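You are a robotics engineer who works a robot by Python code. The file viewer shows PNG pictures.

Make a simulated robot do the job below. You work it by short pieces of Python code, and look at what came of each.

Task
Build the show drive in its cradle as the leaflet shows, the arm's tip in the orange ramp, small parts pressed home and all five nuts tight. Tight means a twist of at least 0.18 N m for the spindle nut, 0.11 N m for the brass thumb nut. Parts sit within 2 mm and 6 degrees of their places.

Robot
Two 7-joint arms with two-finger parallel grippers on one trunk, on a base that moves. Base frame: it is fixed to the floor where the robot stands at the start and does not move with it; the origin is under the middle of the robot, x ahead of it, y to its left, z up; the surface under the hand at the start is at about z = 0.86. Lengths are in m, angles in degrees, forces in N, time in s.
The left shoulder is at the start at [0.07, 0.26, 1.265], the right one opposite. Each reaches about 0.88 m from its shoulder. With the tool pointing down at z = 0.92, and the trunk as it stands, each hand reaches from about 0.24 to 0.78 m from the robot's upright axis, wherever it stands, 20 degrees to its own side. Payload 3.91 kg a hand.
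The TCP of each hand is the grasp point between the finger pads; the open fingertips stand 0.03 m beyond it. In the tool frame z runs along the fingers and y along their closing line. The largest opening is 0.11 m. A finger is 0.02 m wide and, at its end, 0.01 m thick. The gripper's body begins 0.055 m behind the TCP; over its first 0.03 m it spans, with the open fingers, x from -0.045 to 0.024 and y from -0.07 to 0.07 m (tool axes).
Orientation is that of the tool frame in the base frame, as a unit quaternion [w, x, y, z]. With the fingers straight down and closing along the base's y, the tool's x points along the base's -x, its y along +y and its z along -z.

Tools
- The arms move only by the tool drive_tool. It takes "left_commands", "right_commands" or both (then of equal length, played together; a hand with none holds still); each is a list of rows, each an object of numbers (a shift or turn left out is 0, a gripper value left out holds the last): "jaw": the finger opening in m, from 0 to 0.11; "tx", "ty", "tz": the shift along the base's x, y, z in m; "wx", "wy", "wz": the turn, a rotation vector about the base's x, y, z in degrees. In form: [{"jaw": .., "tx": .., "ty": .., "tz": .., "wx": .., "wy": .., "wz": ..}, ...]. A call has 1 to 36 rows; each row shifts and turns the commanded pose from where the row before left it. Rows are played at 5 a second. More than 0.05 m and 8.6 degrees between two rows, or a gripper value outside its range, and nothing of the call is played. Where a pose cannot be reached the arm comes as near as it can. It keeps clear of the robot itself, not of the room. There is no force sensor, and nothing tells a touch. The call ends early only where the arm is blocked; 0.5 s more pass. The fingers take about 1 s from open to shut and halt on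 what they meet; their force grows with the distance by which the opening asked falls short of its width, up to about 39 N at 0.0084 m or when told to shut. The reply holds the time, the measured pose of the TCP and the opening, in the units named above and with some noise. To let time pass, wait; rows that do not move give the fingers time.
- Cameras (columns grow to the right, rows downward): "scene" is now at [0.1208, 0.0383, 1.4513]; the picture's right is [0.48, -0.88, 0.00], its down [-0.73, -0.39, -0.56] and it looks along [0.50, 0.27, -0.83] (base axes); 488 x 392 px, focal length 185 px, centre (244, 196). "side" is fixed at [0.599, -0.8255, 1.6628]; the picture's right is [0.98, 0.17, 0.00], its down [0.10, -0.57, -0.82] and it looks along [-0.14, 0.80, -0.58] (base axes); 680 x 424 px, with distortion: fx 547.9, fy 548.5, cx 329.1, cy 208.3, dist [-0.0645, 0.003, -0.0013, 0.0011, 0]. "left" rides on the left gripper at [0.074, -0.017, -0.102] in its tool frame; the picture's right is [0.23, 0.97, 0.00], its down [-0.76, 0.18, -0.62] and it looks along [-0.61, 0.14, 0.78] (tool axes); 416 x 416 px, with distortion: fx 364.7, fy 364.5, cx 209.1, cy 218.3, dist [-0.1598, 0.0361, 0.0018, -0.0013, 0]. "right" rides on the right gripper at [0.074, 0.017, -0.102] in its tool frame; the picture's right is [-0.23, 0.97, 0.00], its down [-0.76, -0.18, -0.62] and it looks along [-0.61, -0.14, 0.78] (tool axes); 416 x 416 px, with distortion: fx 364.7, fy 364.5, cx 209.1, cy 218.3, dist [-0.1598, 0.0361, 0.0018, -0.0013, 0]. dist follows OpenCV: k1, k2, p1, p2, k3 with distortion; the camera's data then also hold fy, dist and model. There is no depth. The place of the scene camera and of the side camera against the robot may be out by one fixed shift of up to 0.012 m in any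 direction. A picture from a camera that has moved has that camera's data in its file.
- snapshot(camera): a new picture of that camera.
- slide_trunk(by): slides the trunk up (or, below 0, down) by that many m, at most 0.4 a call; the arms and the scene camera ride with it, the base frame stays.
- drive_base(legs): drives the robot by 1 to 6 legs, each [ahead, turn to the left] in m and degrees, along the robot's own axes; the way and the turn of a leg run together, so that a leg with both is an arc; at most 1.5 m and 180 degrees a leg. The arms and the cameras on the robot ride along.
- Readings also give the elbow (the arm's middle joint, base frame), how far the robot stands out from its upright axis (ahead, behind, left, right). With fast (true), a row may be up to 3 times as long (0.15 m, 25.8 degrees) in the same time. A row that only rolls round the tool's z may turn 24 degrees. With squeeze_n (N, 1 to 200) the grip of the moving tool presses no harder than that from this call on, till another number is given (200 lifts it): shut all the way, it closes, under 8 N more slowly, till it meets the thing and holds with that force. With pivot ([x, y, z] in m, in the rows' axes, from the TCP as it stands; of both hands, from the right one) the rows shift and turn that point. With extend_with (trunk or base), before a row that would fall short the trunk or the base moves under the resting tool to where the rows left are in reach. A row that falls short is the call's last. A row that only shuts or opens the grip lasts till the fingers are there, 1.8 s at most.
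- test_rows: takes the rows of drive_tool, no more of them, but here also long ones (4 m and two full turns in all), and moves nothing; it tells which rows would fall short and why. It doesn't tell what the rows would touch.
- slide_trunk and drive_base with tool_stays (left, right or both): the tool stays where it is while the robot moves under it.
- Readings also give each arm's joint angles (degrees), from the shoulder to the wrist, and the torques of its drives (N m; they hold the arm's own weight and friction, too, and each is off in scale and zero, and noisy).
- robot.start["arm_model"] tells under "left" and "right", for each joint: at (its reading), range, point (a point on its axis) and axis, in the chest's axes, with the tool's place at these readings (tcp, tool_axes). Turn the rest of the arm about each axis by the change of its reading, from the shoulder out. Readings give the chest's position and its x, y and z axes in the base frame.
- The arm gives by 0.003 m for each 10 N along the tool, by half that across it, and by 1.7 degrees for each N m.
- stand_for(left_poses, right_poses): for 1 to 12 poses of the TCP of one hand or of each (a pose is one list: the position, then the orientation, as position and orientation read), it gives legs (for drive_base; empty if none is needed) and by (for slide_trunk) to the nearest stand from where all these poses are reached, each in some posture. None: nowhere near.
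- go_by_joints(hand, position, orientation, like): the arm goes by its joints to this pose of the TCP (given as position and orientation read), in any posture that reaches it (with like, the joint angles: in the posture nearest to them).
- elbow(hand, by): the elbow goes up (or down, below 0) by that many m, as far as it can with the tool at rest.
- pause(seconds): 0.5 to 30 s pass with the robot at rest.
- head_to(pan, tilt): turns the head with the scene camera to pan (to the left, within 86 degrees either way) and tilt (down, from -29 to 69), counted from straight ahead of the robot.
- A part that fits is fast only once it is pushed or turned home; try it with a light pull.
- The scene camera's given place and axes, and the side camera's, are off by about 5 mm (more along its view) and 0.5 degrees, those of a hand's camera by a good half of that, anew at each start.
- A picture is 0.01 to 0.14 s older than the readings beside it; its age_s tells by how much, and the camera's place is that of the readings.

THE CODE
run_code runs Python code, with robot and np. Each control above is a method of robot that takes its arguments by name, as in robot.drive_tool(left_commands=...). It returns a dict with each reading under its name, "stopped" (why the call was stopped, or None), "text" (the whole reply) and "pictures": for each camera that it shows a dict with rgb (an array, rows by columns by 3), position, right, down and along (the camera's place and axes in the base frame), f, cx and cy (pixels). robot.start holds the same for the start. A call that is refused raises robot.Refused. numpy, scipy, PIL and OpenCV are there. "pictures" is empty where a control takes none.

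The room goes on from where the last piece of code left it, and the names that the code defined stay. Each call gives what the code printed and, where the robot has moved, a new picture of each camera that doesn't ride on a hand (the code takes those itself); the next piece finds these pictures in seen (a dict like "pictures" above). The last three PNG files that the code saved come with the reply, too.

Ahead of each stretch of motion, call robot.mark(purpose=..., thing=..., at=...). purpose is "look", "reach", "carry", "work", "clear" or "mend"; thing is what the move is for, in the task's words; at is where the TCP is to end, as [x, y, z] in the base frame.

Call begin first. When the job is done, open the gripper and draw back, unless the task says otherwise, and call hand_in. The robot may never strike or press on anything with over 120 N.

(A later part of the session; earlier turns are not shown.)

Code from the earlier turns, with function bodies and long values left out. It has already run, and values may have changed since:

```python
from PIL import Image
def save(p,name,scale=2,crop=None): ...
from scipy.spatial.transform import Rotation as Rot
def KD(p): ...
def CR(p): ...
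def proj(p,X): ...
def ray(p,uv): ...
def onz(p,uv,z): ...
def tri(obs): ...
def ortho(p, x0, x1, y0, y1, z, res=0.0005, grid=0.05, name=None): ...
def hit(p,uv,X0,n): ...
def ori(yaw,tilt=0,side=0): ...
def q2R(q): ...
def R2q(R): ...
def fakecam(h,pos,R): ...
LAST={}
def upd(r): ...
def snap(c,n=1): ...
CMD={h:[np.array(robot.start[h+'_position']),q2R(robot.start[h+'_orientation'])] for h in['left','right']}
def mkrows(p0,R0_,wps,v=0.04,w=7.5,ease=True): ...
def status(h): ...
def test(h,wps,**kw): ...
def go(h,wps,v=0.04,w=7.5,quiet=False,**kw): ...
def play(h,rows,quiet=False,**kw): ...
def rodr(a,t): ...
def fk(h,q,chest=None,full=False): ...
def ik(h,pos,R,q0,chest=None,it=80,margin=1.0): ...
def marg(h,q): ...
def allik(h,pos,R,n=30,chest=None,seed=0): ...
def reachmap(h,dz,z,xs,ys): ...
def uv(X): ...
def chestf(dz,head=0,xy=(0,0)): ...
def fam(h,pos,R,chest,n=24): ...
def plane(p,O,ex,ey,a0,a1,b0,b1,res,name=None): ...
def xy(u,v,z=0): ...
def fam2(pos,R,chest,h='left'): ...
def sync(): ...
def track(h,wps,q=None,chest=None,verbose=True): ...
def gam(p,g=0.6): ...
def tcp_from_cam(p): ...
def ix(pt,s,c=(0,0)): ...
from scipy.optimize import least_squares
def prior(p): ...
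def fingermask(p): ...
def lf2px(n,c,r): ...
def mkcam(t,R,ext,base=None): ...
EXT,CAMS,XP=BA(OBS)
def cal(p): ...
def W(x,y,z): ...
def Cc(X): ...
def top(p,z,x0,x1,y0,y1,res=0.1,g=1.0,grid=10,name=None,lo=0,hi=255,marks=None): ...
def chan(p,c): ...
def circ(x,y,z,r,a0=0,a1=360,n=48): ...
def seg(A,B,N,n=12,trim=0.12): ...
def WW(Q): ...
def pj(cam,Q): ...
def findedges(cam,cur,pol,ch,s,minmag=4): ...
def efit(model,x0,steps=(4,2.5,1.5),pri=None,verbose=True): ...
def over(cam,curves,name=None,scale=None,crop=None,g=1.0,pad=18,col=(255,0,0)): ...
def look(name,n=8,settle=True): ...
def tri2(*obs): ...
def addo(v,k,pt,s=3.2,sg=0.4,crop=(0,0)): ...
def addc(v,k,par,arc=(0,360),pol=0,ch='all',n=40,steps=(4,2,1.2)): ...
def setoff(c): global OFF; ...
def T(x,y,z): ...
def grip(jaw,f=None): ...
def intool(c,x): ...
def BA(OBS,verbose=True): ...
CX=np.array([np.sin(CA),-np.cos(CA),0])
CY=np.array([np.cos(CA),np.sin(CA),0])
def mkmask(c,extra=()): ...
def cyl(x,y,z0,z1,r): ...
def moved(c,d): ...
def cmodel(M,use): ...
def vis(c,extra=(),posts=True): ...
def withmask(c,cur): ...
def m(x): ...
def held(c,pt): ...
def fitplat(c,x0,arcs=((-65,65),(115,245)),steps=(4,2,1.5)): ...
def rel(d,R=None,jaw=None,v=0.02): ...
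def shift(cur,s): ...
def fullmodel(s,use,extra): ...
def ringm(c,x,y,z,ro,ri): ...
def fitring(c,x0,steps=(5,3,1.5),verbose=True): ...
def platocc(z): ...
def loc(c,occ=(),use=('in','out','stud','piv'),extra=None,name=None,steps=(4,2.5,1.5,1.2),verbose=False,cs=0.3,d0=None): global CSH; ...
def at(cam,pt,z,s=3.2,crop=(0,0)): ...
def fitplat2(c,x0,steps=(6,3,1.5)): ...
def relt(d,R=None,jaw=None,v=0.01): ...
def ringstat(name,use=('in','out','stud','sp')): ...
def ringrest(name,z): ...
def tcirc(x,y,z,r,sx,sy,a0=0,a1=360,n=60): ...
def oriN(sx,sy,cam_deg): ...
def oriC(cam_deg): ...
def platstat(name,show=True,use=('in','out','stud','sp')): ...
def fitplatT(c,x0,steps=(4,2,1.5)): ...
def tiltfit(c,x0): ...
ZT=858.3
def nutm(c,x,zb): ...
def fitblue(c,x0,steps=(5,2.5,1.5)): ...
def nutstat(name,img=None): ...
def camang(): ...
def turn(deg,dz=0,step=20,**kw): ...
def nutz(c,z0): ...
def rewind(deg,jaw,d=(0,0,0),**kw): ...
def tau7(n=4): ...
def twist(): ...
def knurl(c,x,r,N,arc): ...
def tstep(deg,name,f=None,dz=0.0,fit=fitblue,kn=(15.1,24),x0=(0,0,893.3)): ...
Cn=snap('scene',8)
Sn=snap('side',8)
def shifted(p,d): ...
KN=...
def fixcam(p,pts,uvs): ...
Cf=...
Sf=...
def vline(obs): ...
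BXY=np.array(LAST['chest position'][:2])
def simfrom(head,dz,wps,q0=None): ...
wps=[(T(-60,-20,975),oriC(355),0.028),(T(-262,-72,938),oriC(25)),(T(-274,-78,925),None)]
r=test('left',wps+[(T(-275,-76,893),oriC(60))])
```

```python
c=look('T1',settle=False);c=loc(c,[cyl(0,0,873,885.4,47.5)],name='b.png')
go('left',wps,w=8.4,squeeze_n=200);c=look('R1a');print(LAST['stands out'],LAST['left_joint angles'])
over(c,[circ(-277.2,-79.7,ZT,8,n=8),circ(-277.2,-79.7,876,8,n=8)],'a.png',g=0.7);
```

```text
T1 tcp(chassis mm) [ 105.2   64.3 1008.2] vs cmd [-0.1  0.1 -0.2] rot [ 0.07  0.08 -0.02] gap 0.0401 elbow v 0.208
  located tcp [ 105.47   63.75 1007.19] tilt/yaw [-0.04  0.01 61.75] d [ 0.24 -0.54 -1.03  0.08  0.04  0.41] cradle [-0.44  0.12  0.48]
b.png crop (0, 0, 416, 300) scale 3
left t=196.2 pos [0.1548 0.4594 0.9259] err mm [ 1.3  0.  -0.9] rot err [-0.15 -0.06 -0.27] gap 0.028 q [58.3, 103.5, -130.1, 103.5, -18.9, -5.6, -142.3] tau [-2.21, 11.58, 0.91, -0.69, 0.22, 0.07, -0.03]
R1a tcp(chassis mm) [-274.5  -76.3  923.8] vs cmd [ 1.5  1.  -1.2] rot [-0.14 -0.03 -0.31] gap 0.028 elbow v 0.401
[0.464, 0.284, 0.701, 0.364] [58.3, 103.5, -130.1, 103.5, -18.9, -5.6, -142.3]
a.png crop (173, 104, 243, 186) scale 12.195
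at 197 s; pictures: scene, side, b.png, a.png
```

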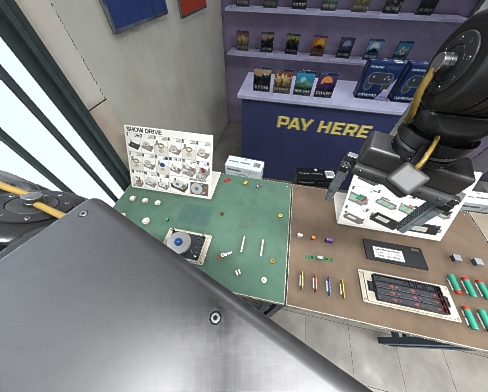

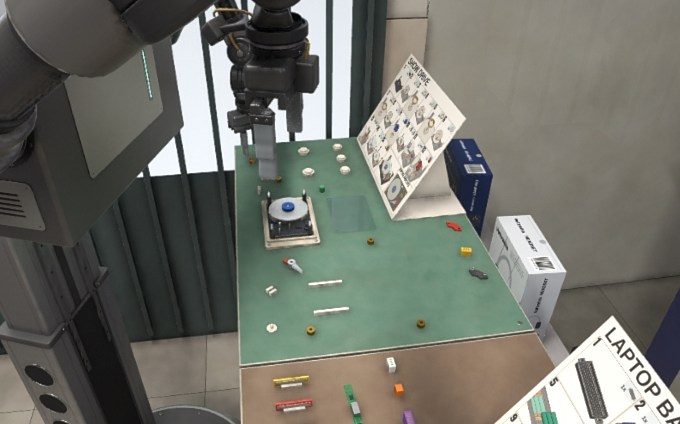

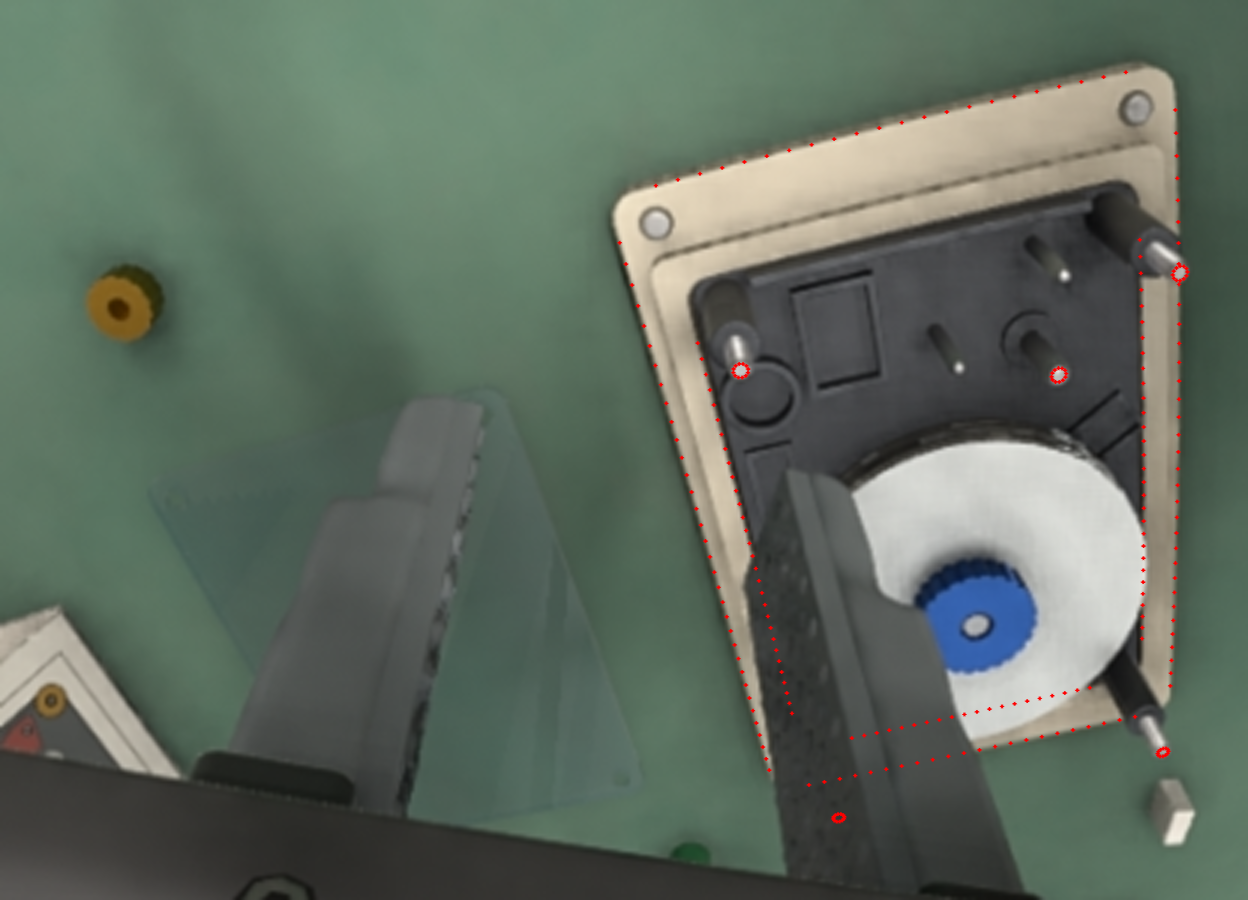

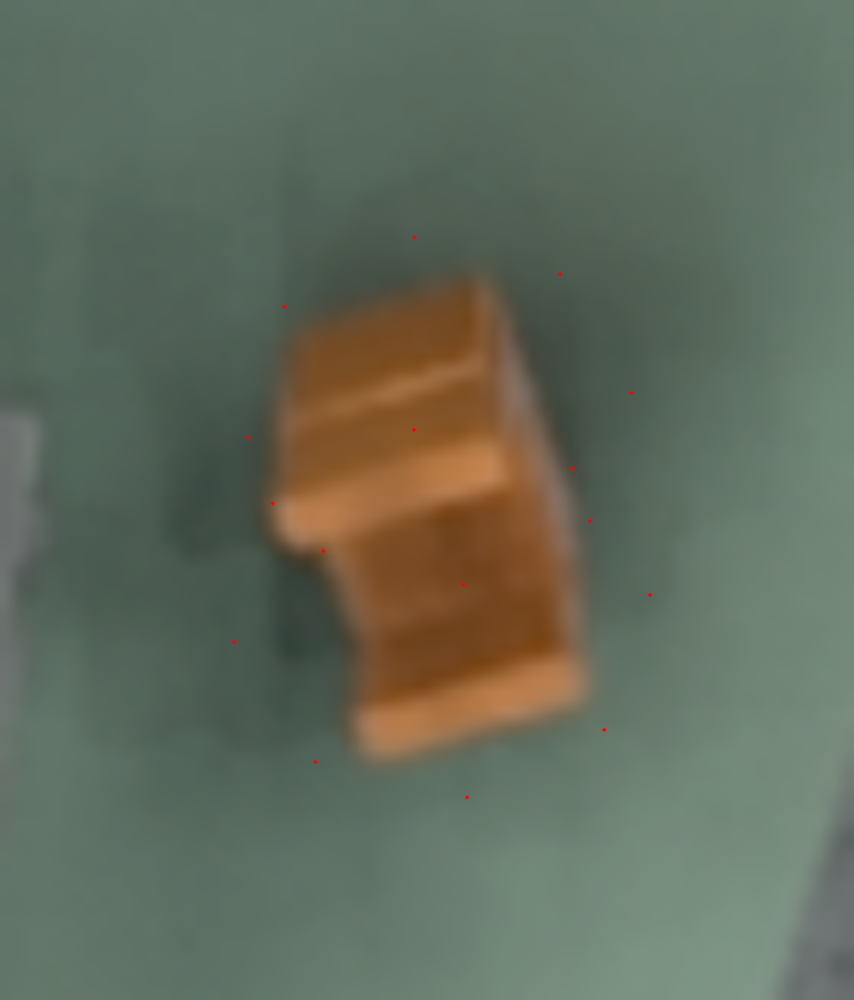

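```python
cr=(173,104);s_=12.195;h1=CAMS['H1']
for nm,a,b in[('near',(391,494),(368,430)),('far',(471,705),(252,522))]:
    X,e=tri([(c,ix(a,s_,cr)),(h1,ix(b,16,(70,230)))]);print(nm,Cc(X).round(1),e)
print('bottom',[at(c,p,ZT,s_,cr).round(1) for p in[(297,335),(487,268)]])
for z in[873,875,877]:
    Q=np.array([at(c,p,z,s_,cr) for p in[(274,503),(497,437),(507,484),(287,551),(352,710),(578,650),(590,700),(365,762)]]);print(z,Q[:,:2].round(1).tolist(),Q.mean(0).round(1))
ims=[top(c,z,-295,-260,-97,-62,0.06,grid=5,g=0.7) for z in(ZT,875)];Image.fromarray(np.hstack(ims)).save('a.png')
```

```text
near [[-275.   -75.7  873.3]] [array([ 0.2, -0.6]), array([-0.4,  0.1])]
far [[-280.6  -84.   872.9]] [array([ 0.1, -0.4]), array([-0.3,  0.1])]
bottom [array([-277.9,  -72.9,  858.3]), array([-270.8,  -77.2,  858.3])]
873 [[-278.4, -72.6], [-271.0, -77.6], [-272.3, -79.2], [-279.8, -74.2], [-283.9, -80.4], [-276.3, -85.8], [-277.8, -87.6], [-285.4, -82.3]] [-278.1  -80.   873. ]
875 [[-277.6, -72.0], [-270.3, -77.0], [-271.6, -78.5], [-278.9, -73.6], [-282.9, -79.8], [-275.5, -85.1], [-276.9, -86.8], [-284.5, -81.6]] [-277.3  -79.3  875. ]
877 [[-276.7, -71.5], [-269.5, -76.4], [-270.8, -77.9], [-278.1, -73.1], [-282.0, -79.1], [-274.7, -84.3], [-276.1, -86.1], [-283.6, -80.9]] [-276.4  -78.7  877. ]
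at 197 s; pictures: a.png
```

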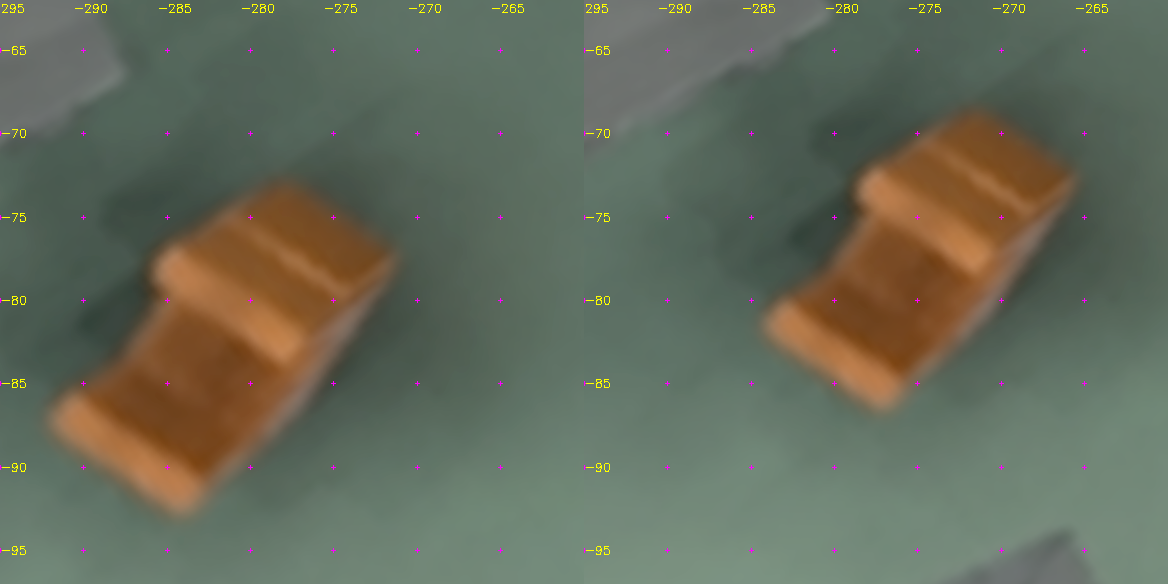

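```python
def rect(x,y,z,th,a0,a1,b0,b1,n=6,sides='abcd',trim=0.2):
    e1=np.array([np.cos(np.radians(th)),np.sin(np.radians(th)),0]);e2=np.array([-e1[1],e1[0],0]);o=np.array([x,y,z]);p=lambda a,b:o+a*e1+b*e2
    S={'a':(p(a1,b0),p(a1,b1),e1),'b':(p(a1,b1),p(a0,b1),e2),'c':(p(a0,b1),p(a0,b0),-e1),'d':(p(a0,b0),p(a1,b0),-e2)}
    return [seg(*S[k],n=n,trim=trim) for k in sides]
def rampc(x,y,z,th,L=6.0,t=2.0,Wd=4.5,H=15.):
    return rect(x,y,z,th,L-t,L,-Wd,Wd,8,'ac')+rect(x,y,z,th,-L,-L+t,-Wd,Wd,8,'ac')+rect(x,y,z,th,L-t,L,-Wd,Wd,3,'bd',0.3)+rect(x,y,z,th,-L,-L+t,-Wd,Wd,3,'bd',0.3)
mkmask(c)
x=efit(lambda x:[(c,cu,-1,'r') for cu in rampc(x[0],x[1],873.3,*x[2:])]+[(c,rect(x[0],x[1],ZT,x[2],0,6.1,-4.5,4.5,8,'a')[0],-1,'rg')],[-277.9,-79.9,56,6,2,4.5],steps=(1.5,1.2));RMP=x
th=x[2];tgt=np.array([x[0]+4.8*np.cos(np.radians(th)),x[1]+4.8*np.sin(np.radians(th)),892.8])
setoff(c)
go('left',[(T(tgt[0],tgt[1],908),oriC(th+0.3),0.02),(T(*tgt),None,None,0.01)],w=8.4);c=look('R1b');mkmask(c)
x=efit(lambda x:[(c,cu,-1,'r') for cu in rampc(x[0],x[1],873.3,*x[2:])],RMP,steps=(3,2,1.2));print(intool(c,[x[0],x[1],873.3]),np.degrees(np.arctan2(c['tcp'][1][:,0]@CY,c['tcp'][1][:,0]@CX)))
over(c,rampc(x[0],x[1],873.3,*x[2:])+rect(x[0],x[1],ZT,x[2],-6,6,-4.5,4.5),'a.png',g=0.7,pad=25);
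```

```text
fit [-278.02  -79.86   56.15    6.06    2.21    4.47] sd [0.03 0.03 0.38 0.04 0.05 0.04] n [8, 8, 8, 8, 3, 3, 3, 3, 8] med px [0.21, 0.11, 0.09, 0.09, 0.14, 0.01, 0.11, 0.04, 0.09]
left t=198.8 pos [0.155  0.4613 0.8934] err mm [ 1.5  1.  -2.4] rot err [-0.36 -0.07 -0.23] gap 0.0201 q [45.2, 95.2, -128.2, 98.5, -7.0, -4.4, -106.4] tau [-0.58, 15.89, -0.13, -0.59, 0.07, -0.01, -0.11]
R1b tcp(chassis mm) [-275.   -77.3  893.5] vs cmd [ 0.2  0.3 -0.5] rot [-0.32 -0.04 -0.32] gap 0.0201 elbow v 0.393
fit [-277.73  -79.59   53.81    6.26    2.34    5.2 ] sd [0.04 0.04 0.47 0.05 0.06 0.05] n [3, 8, 8, 8, 3, 3, 0, 3] med px [0.09, 0.1, 0.13, 0.15, 0.1, 0.12, None, 0.11]
[-3.45 -1.06 20.17] 56.1303179330129
a.png crop (161, 127, 243, 223) scale 10.417
at 199 s; pictures: scene, side, a.png
```

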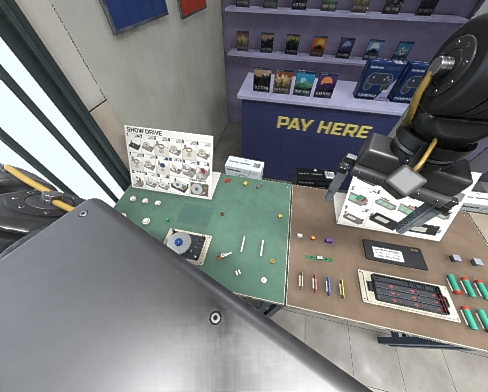

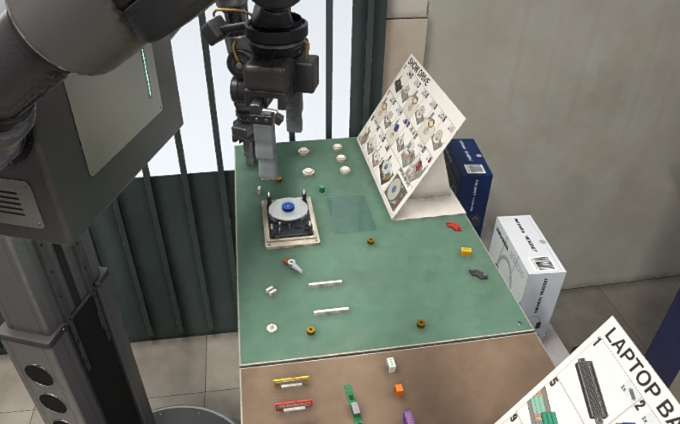

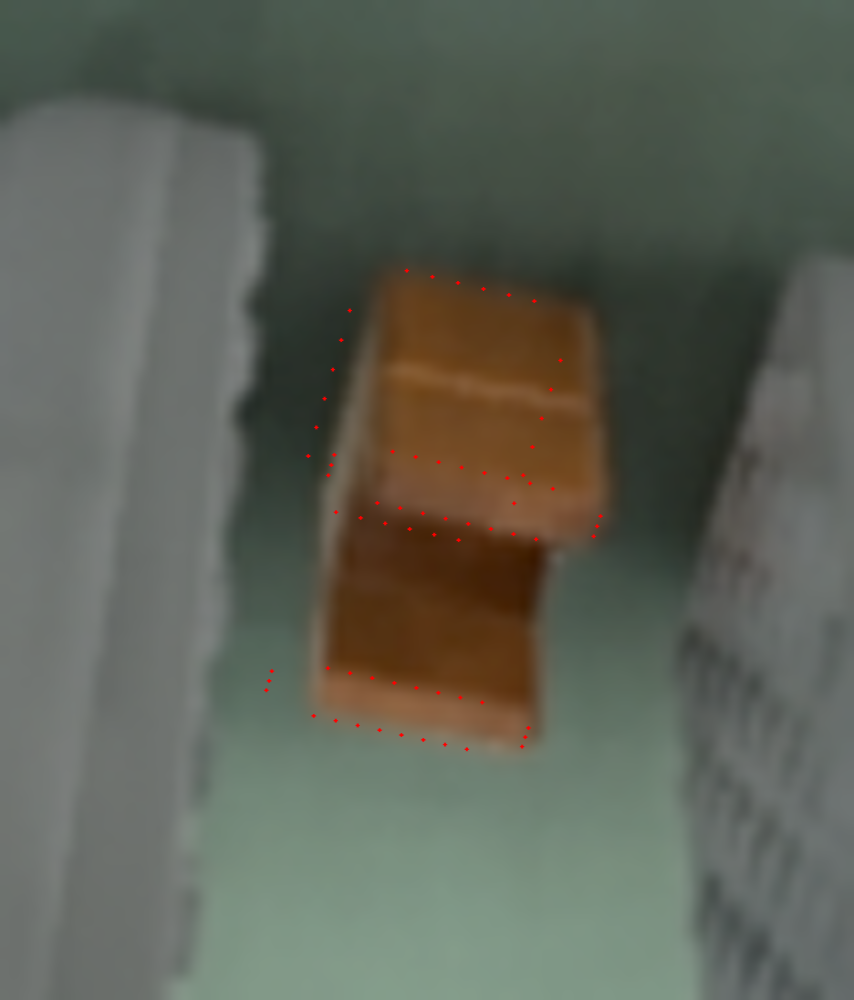

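```python
go('left',[relt((2.4,-0.2,0.5),jaw=0.015)],squeeze_n=20,quiet=True)
grip(0.0,20);c=look('R1c',settle=False)
def rampm(c,x,y,z,th):
    cs=rampc(x,y,z,th,6.06,2.15,4.47)
    return [(c,cu,-1,'r') for cu in cs[:4]]+[(c,cu,-1,'rb') for cu in cs[4:]]+[(c,rect(x,y,z-15,th,0,6.2,-4.5,4.5,8,'a')[0],-1,'rg')]
c.pop('mask',None)
x=efit(lambda x:rampm(c,x[0],x[1],873.3,x[2]),[-278,-79.9,56],steps=(4,2,1.2));RT=intool(c,[x[0],x[1],873.3]);print(RT)
over(c,[q[1] for q in rampm(c,x[0],x[1],873.3,x[2])],'a.png',g=0.7,pad=25);
```

```text
left t=200.8 pos [0.1564 0.4608 0.894 ] err mm [ 0.5  1.  -1.3] rot err [-0.   -0.    0.12] gap 0.0086 q [45.3, 95.2, -127.8, 98.8, -7.7, -5.3, -105.7] tau [-1.58, 15.87, -0.45, -0.5, 0.18, -0.05, -0.11]
R1c tcp(chassis mm) [-275.1  -74.9  892.6] vs cmd [ 0.1  1.6 -0.9] rot [0.05 0.08 0.08] gap 0.0086 elbow v 0.389
fit [-278.78  -80.09   56.57] sd [0.04 0.04 0.49] n [4, 7, 6, 2, 0, 3, 0, 3, 7] med px [0.31, 0.22, 0.08, 1.08, None, 0.06, None, 0.06, 0.11]
[-6.35 -0.16 19.27]
a.png crop (164, 134, 241, 229) scale 10.526
at 201 s; pictures: scene, side, a.png
```

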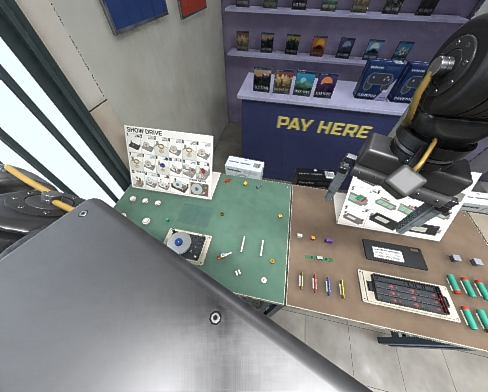

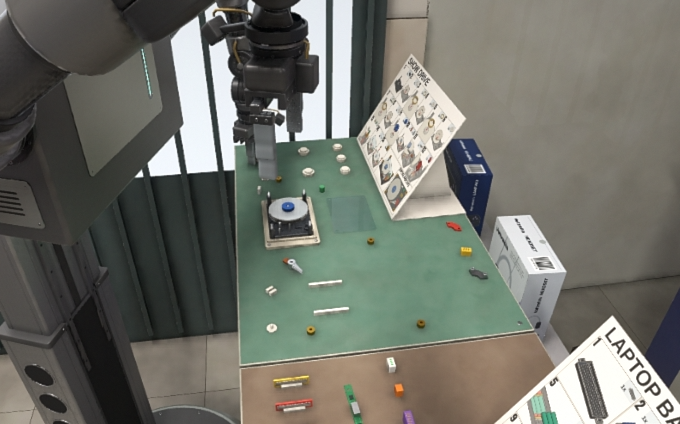

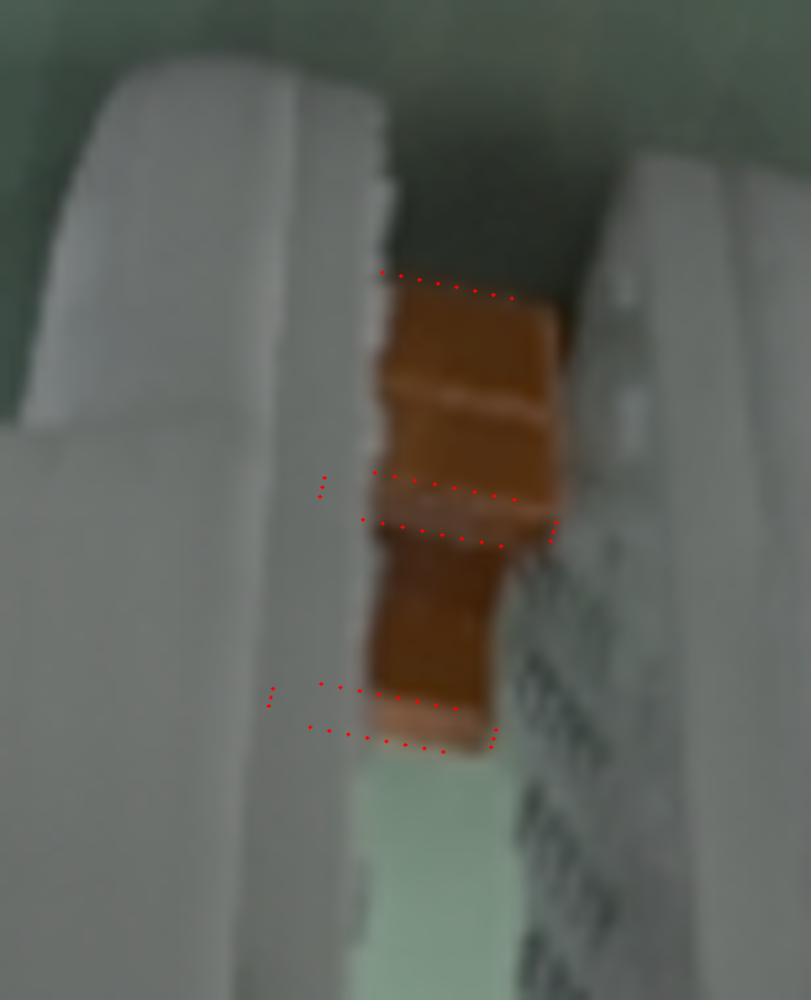

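```python
RT=np.array([-6.35,0,19.3]);PK=np.array([35.0,-41.8]);PA=302.7
er=np.array([np.cos(np.radians(PA)),np.sin(np.radians(PA))]);et=np.array([-er[1],er[0]])
tg=PK+er*(6.35+1.0)
robot.mark(purpose='carry',thing='orange ramp',at=W(*(PK+er*6.35),904).tolist())
p0=CMD['left'][0].copy();OFF=np.array([0.3,0.5,-1.0])*1e-3
wps=[(p0+[0,0,0.025],None,None,0.025),(T(-240,-72,948),oriC(48)),(T(28,-48,950),oriC(PA)),(T(*tg,942),None),(T(*tg,923),None,None,0.012)]
track('left',wps+[(T(*tg,903),None)]);r=test('left',wps+[(T(*tg,903),None)])
if 'every row' in r['text']:
    go('left',wps,w=8.4);c=look('R2a');c=loc(c,[cyl(0,0,873,885.4,47.5)],name='b.png');CAMS['R2a']=c;print(held(c,RT))
```

```text
[0.297 0.384 0.92 ] True [  47.  100. -124.  103.  -13.   -6. -108.] max elbow v 0.397
[0.3   0.35  0.951] True [  47.  104. -117.  112.  -21.  -11. -115.] max elbow v 0.4
[0.322 0.082 0.953] True [  56.   68. -107.  139.  -62.  -44. -156.] max elbow v 0.399
[0.321 0.071 0.945] True [  55.   65. -107.  137.  -63.  -45. -154.] max elbow v 0.288
[0.321 0.071 0.926] True [  52.   65. -107.  134.  -58.  -46. -159.] max elbow v 0.288
[0.321 0.071 0.906] True [  49.   64. -107.  130.  -53.  -46. -165.] max elbow v 0.288
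every row is in reach
left t=205.1 pos [0.2808 0.1721 0.924 ] err mm [-0.1  0.5 -1.8] rot err [-0.05  0.1  -0.02] gap 0.0085 q [50.0, 65.4, -104.1, 133.9, -59.3, -45.6, -159.6] tau [8.64, 9.76, 2.41, 3.86, 0.22, -0.01, -0.11]
R2a tcp(chassis mm) [ 38.6 -47.7 922.9] vs cmd [ 0.5  1.  -1.1] rot [-0.05  0.06 -0.08] gap 0.0085 elbow v 0.29
  located tcp [ 39.42 -48.55 922.39] tilt/yaw [ 0.18  0.14 32.91] d [ 0.85 -0.88 -0.47  0.13  0.16  0.28] cradle [-0.46  0.13  0.26]
b.png crop (0, 0, 416, 300) scale 3
[ 35.92045857 -43.28531356 903.07957718]
at 206 s; pictures: scene, side, b.png
```

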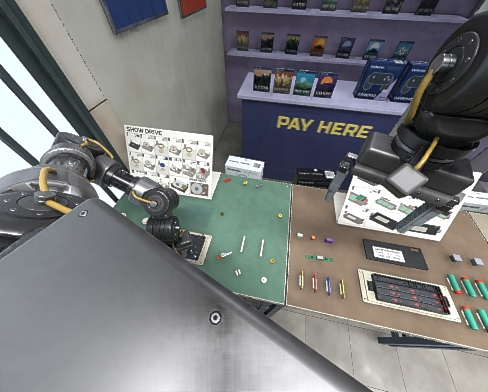

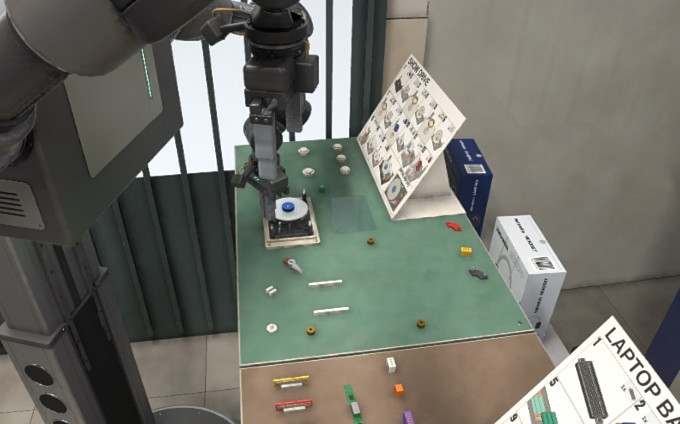

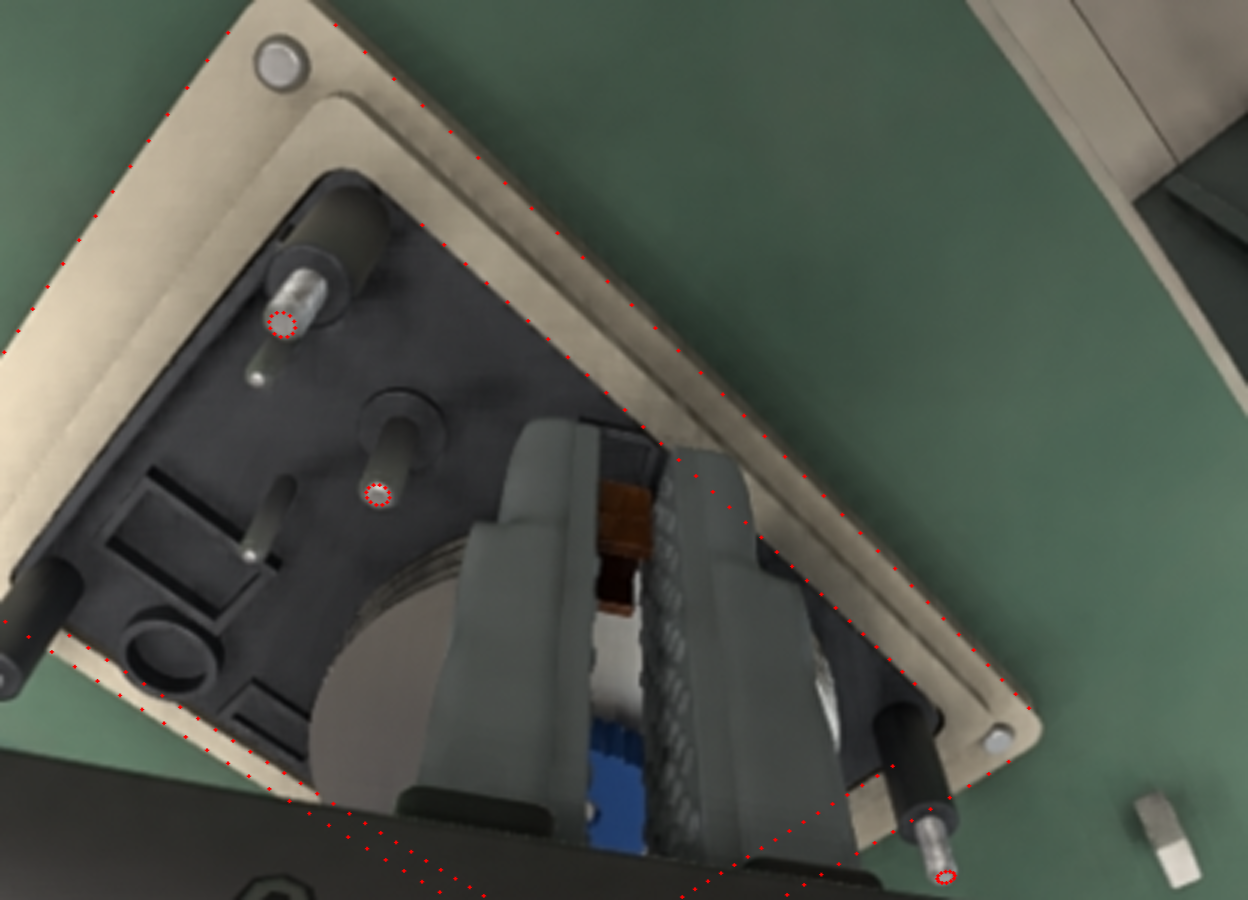

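```python
def pocket(z=871.7): return rect(PK[0],PK[1],z,PA,-6.5,6.5,-5.05,5.05,10,trim=0)
def rampstat(name):
    c=look(name);c=loc(c,[cyl(0,0,873,885.4,47.5)]);CAMS[name]=c
    cc=dict(c);cc.pop('mask');h=held(c,RT)
    x=efit(lambda x:rampm(cc,x[0],x[1],h[2],PA),h[:2],steps=(2,1.2),verbose=False);b=held(c,RT+[0,0,15])
    print('  ramp bottom: radial %.2f tang %.2f z %.2f'%((b[:2]-PK)@er,(b[:2]-PK)@et,b[2]),'in-tool now',intool(c,[x[0],x[1],h[2]]),'tau',LAST['left_joint torques'])
    over(c,pocket()+[q[1] for q in rampm(cc,h[0],h[1],h[2],PA)],'a.png',g=0.5,pad=12);return c,b
d=-1.1*er
go('left',[rel((0,0,-8),v=0.008),rel((d[0],d[1],-15.5),v=0.004)]);c,b=rampstat('R2b')
```

```text
left t=206.5 pos [0.2803 0.1707 0.9089] err mm [-1.3 -1.7 -1.4] rot err [-0.05  0.1  -0.02] gap 0.0085 q [47.5, 65.1, -103.7, 131.0, -55.5, -46.0, -163.9] tau [7.86, 9.55, 1.9, 3.7, 0.18, -0.1, -0.14]
R2b tcp(chassis mm) [ 39.  -48.8 908.1] vs cmd [-1.1 -0.7 -0.4] rot [-0.09  0.11 -0.1 ] gap 0.0085 elbow v 0.292
  located tcp [ 39.26 -48.24 907.18] tilt/yaw [ 0.11  0.18 32.88] d [ 0.24  0.56 -0.9   0.09  0.1   0.28] cradle [-0.4   0.1   0.25]
  ramp bottom: radial 1.45 tang -0.01 z 872.87 in-tool now [-6.42  0.11 19.3 ] tau [7.71, 10.15, 1.92, 3.93, 0.1, -0.02, -0.06]
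a.png crop (176, 147, 229, 216) scale 14
at 207 s; pictures: scene, side, a.png
```

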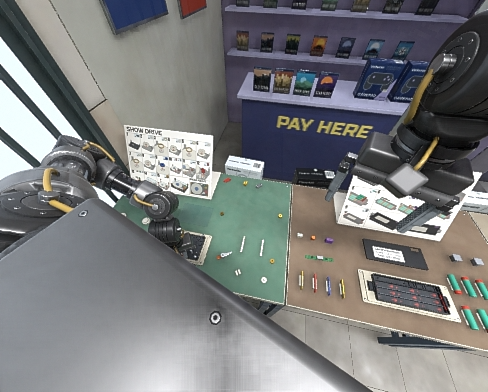

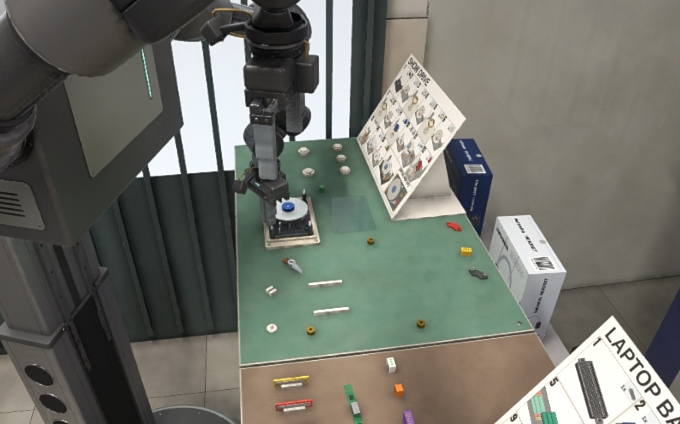

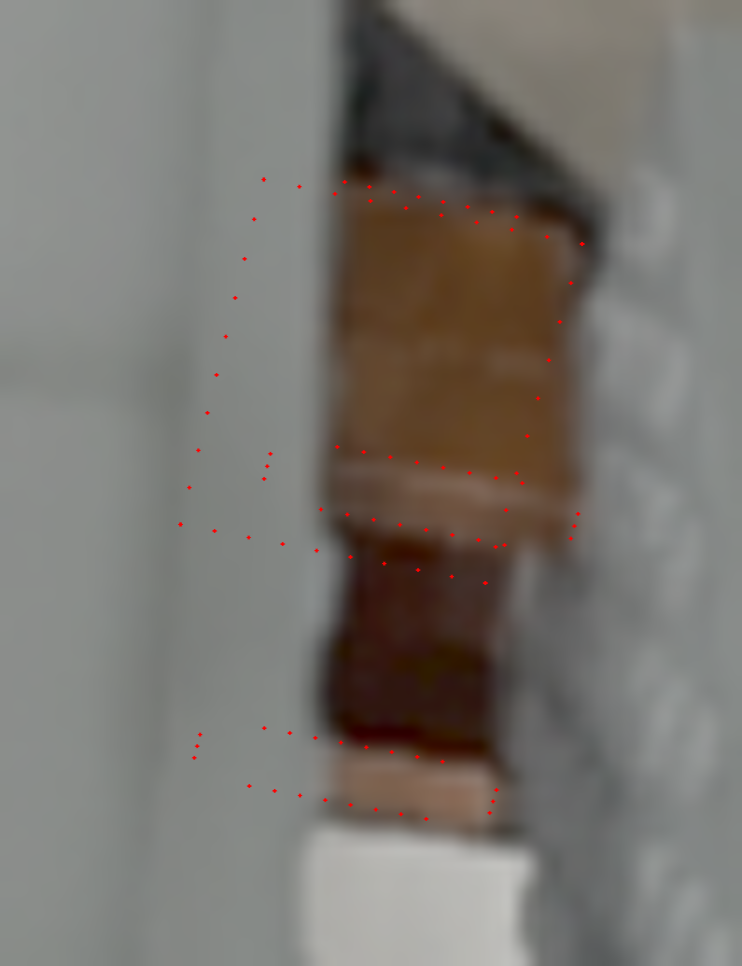

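```python
d=-1.5*er
go('left',[rel((d[0],d[1],-0.2))]);c,b=rampstat('R2c')
```

```text
left t=207.6 pos [0.2814 0.1729 0.9081] err mm [-1.2 -0.7 -2. ] rot err [-0.05  0.1  -0.02] gap 0.0085 q [47.5, 65.2, -103.6, 130.8, -55.3, -45.7, -164.2] tau [8.33, 9.71, 2.55, 3.76, 0.24, 0.1, -0.1]
R2c tcp(chassis mm) [ 37.9 -47.4 906.8] vs cmd [-1.1 -0.3 -1.5] rot [-0.03  0.08 -0.07] gap 0.0085 elbow v 0.292
  located tcp [ 38.57 -46.67 906.78] tilt/yaw [ 0.16  0.13 32.87] d [ 0.65  0.69 -0.05  0.09  0.11  0.24] cradle [-0.42  0.18  0.22]
  ramp bottom: radial -0.28 tang 0.24 z 872.47 in-tool now [-6.47  0.07 19.3 ] tau [8.21, 9.34, 1.86, 4.09, 0.11, 0.0, -0.06]
a.png crop (177, 144, 230, 216) scale 13.889
at 208 s; pictures: scene, side, a.png
```

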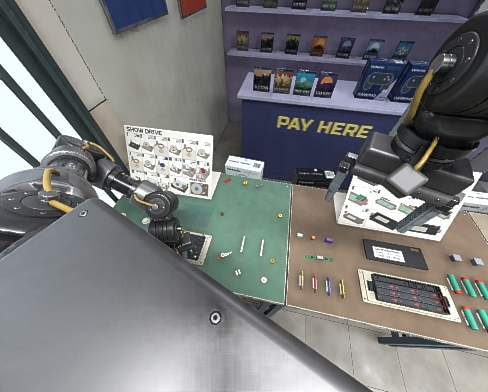

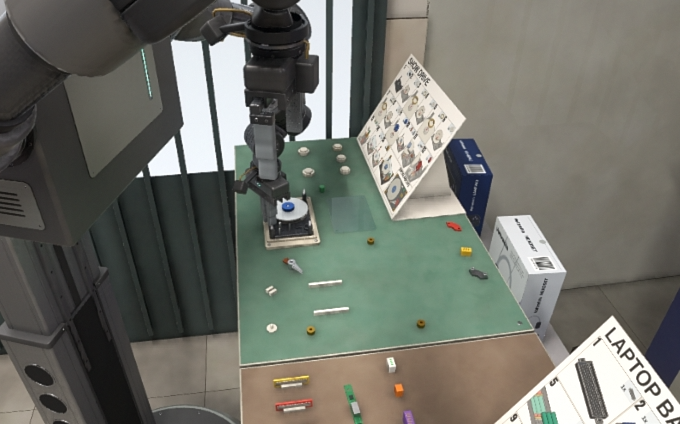

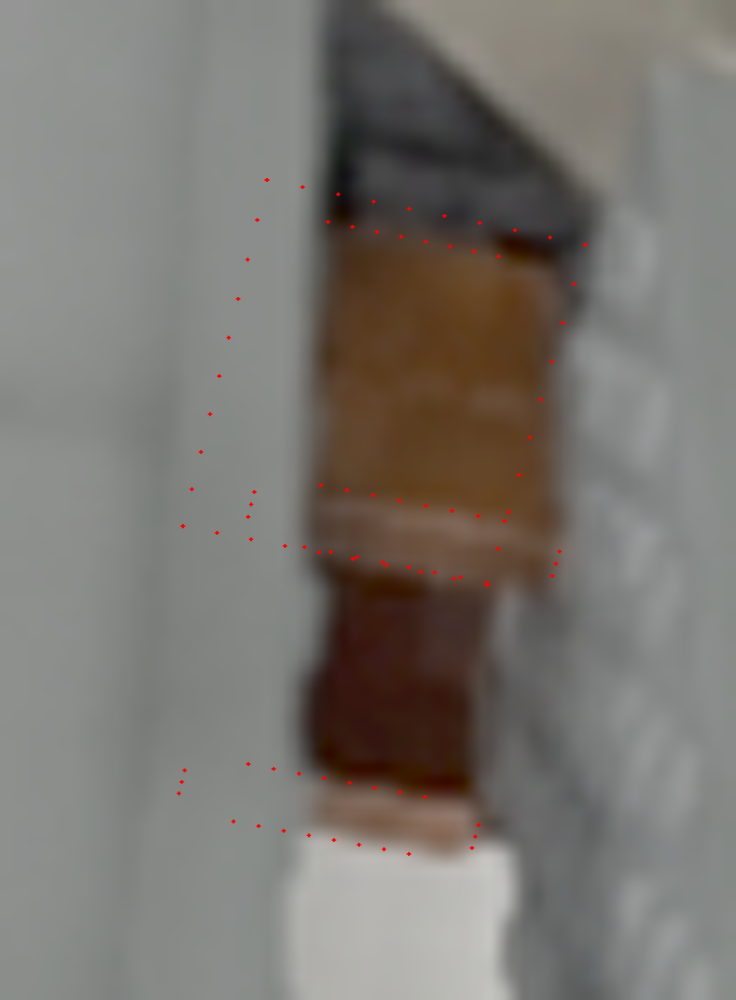

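```python
import inspect
robot.mark(purpose="work",thing="orange ramp",at=list(map(float,W(38.6,-46.7,903))))
go('left',[rel((0,0,-3.5),v=0.006)])
c,b=rampstat('R2d')
```

```text
left t=208.6 pos [0.2823 0.1732 0.9055] err mm [-0.3 -0.4 -1.1] rot err [ 0.   -0.    0.14] gap 0.0085 q [47.0, 65.2, -103.5, 130.2, -54.5, -45.8, -165.1] tau [8.25, 9.57, 2.11, 3.91, 0.08, 0.02, 0.01]
R2d tcp(chassis mm) [ 37.9 -45.5 904.4] vs cmd [ 0.7  0.3 -0.4] rot [ 0.04  0.03 -0.1 ] gap 0.0085 elbow v 0.293
  located tcp [ 38.07 -46.46 903.72] tilt/yaw [ 0.17  0.13 32.85] d [ 0.19 -1.   -0.65  0.04  0.17  0.25] cradle [-0.57  0.14  0.16]
  ramp bottom: radial -0.73 tang -0.08 z 869.42 in-tool now [-6.5   0.15 19.3 ] tau [7.73, 9.43, 2.02, 3.96, 0.18, 0.08, -0.08]
a.png crop (176, 146, 230, 216) scale 14
at 209 s; pictures: scene, side, a.png
```

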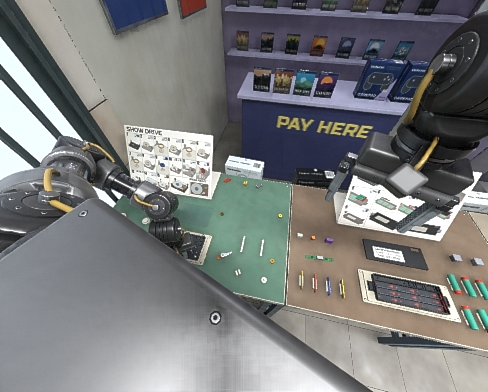

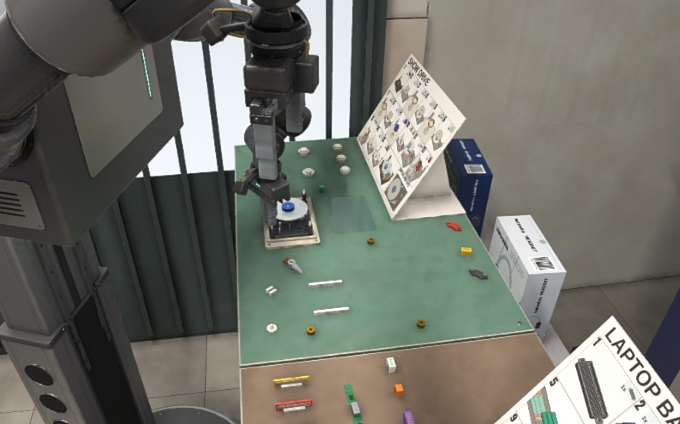

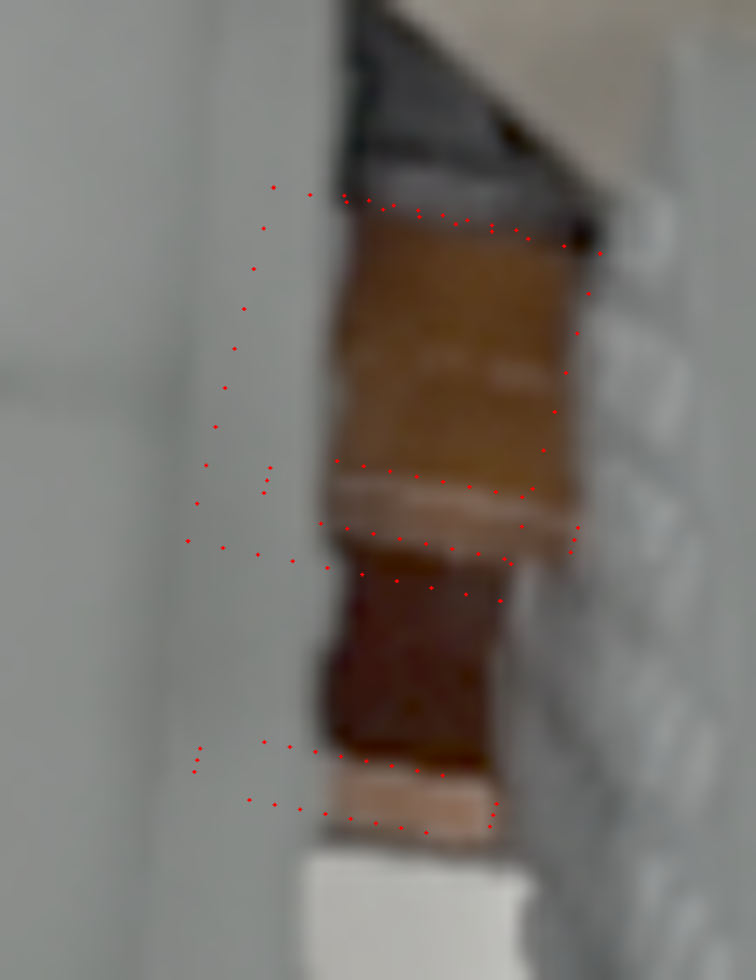

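```python
go('left',[rel((0,0,-3.5),v=0.004)])
c,b=rampstat('R2e')
```

```text
left t=209.5 pos [0.2821 0.1731 0.9055] err mm [-0.5 -0.5  2.4] rot err [ 0.2  -0.16 -0.02] gap 0.0085 q [46.8, 65.2, -103.5, 130.2, -54.3, -46.2, -165.4] tau [6.13, 8.43, 0.74, 3.57, 0.2, 0.62, -0.08]
R2e tcp(chassis mm) [ 37.9 -47.  903.9] vs cmd [-0.7 -0.2  2.6] rot [ 0.24 -0.17 -0.1 ] gap 0.0085 elbow v 0.291
  located tcp [ 38.06 -46.57 903.58] tilt/yaw [ 0.2  -0.21 32.82] d [ 0.15  0.43 -0.34  0.04  0.1   0.22] cradle [-0.64  0.28  0.14]
  ramp bottom: radial -0.84 tang -0.08 z 869.31 in-tool now [-6.51  0.16 19.3 ] tau [5.75, 8.4, 0.62, 2.68, 0.25, 0.54, -0.03]
a.png crop (176, 146, 230, 216) scale 14
at 210 s; pictures: scene, side, a.png
```

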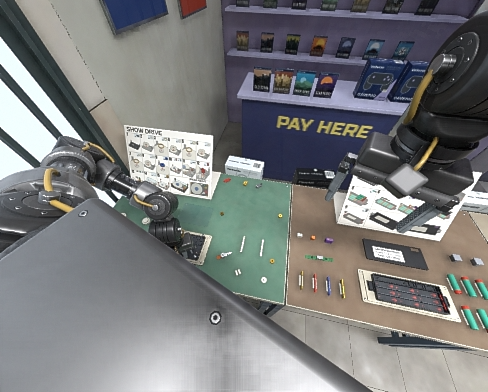

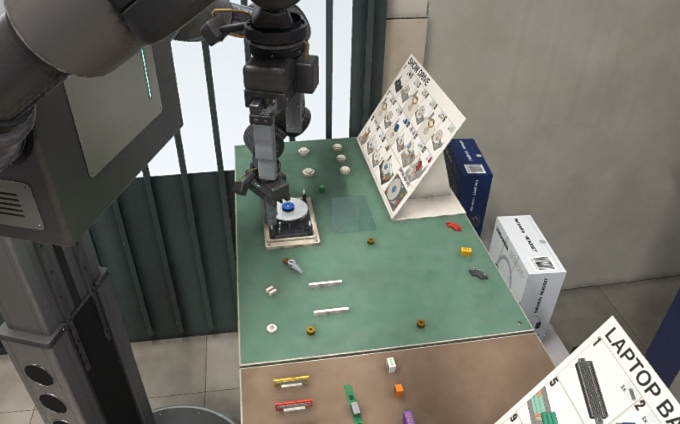

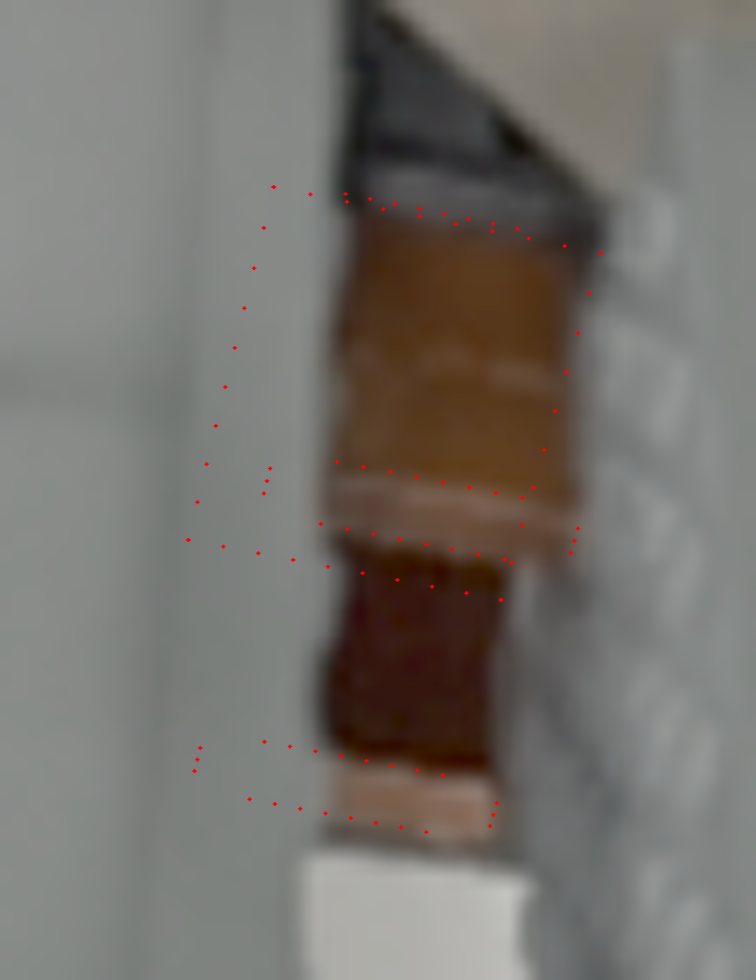

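```python
go('left',[rel((0,0,3.0),v=0.004)],quiet=True)
play('left',[dict(jaw=0.0)],squeeze_n=2,quiet=True)
go('left',[rel((0,0,4.0),v=0.002)])
c=look('R2f');c=loc(c,[cyl(0,0,873,885.4,47.5)],name='b.png');CAMS['R2f']=c
b=held(c,RT+[0,0,15]);print('if it had come along, bottom z',b[2])
ra=np.r_[PK+(-0.8)*er,884.4]
over(c,pocket()+[q[1] for q in rampm(c,ra[0],ra[1],884.4,PA)],'a.png',g=0.5,pad=25)
```

```text
left t=211.7 pos [0.2836 0.1728 0.9089] err mm [ 1.  -0.8 -1.2] rot err [-0.2   0.16 -0.02] gap 0.0085 q [47.5, 65.2, -103.3, 130.7, -55.5, -45.4, -164.2] tau [9.12, 10.0, 2.54, 4.1, 0.18, 0.0, -0.11]
R2f tcp(chassis mm) [ 38.3 -44.8 907. ] vs cmd [ 1.5  0.1 -1.3] rot [-0.16  0.24 -0.09] gap 0.0085 elbow v 0.291
  located tcp [ 38.94 -45.11 906.6 ] tilt/yaw [ 0.17  0.5  32.79] d [ 0.6  -0.32 -0.44  0.04  0.28  0.17] cradle [-0.26  0.8   0.12]
b.png crop (0, 0, 416, 300) scale 3
if it had come along, bottom z 872.2579094576848
a.png crop (167, 130, 246, 225) scale 10.526
at 212 s; pictures: scene, side, b.png, a.png
```

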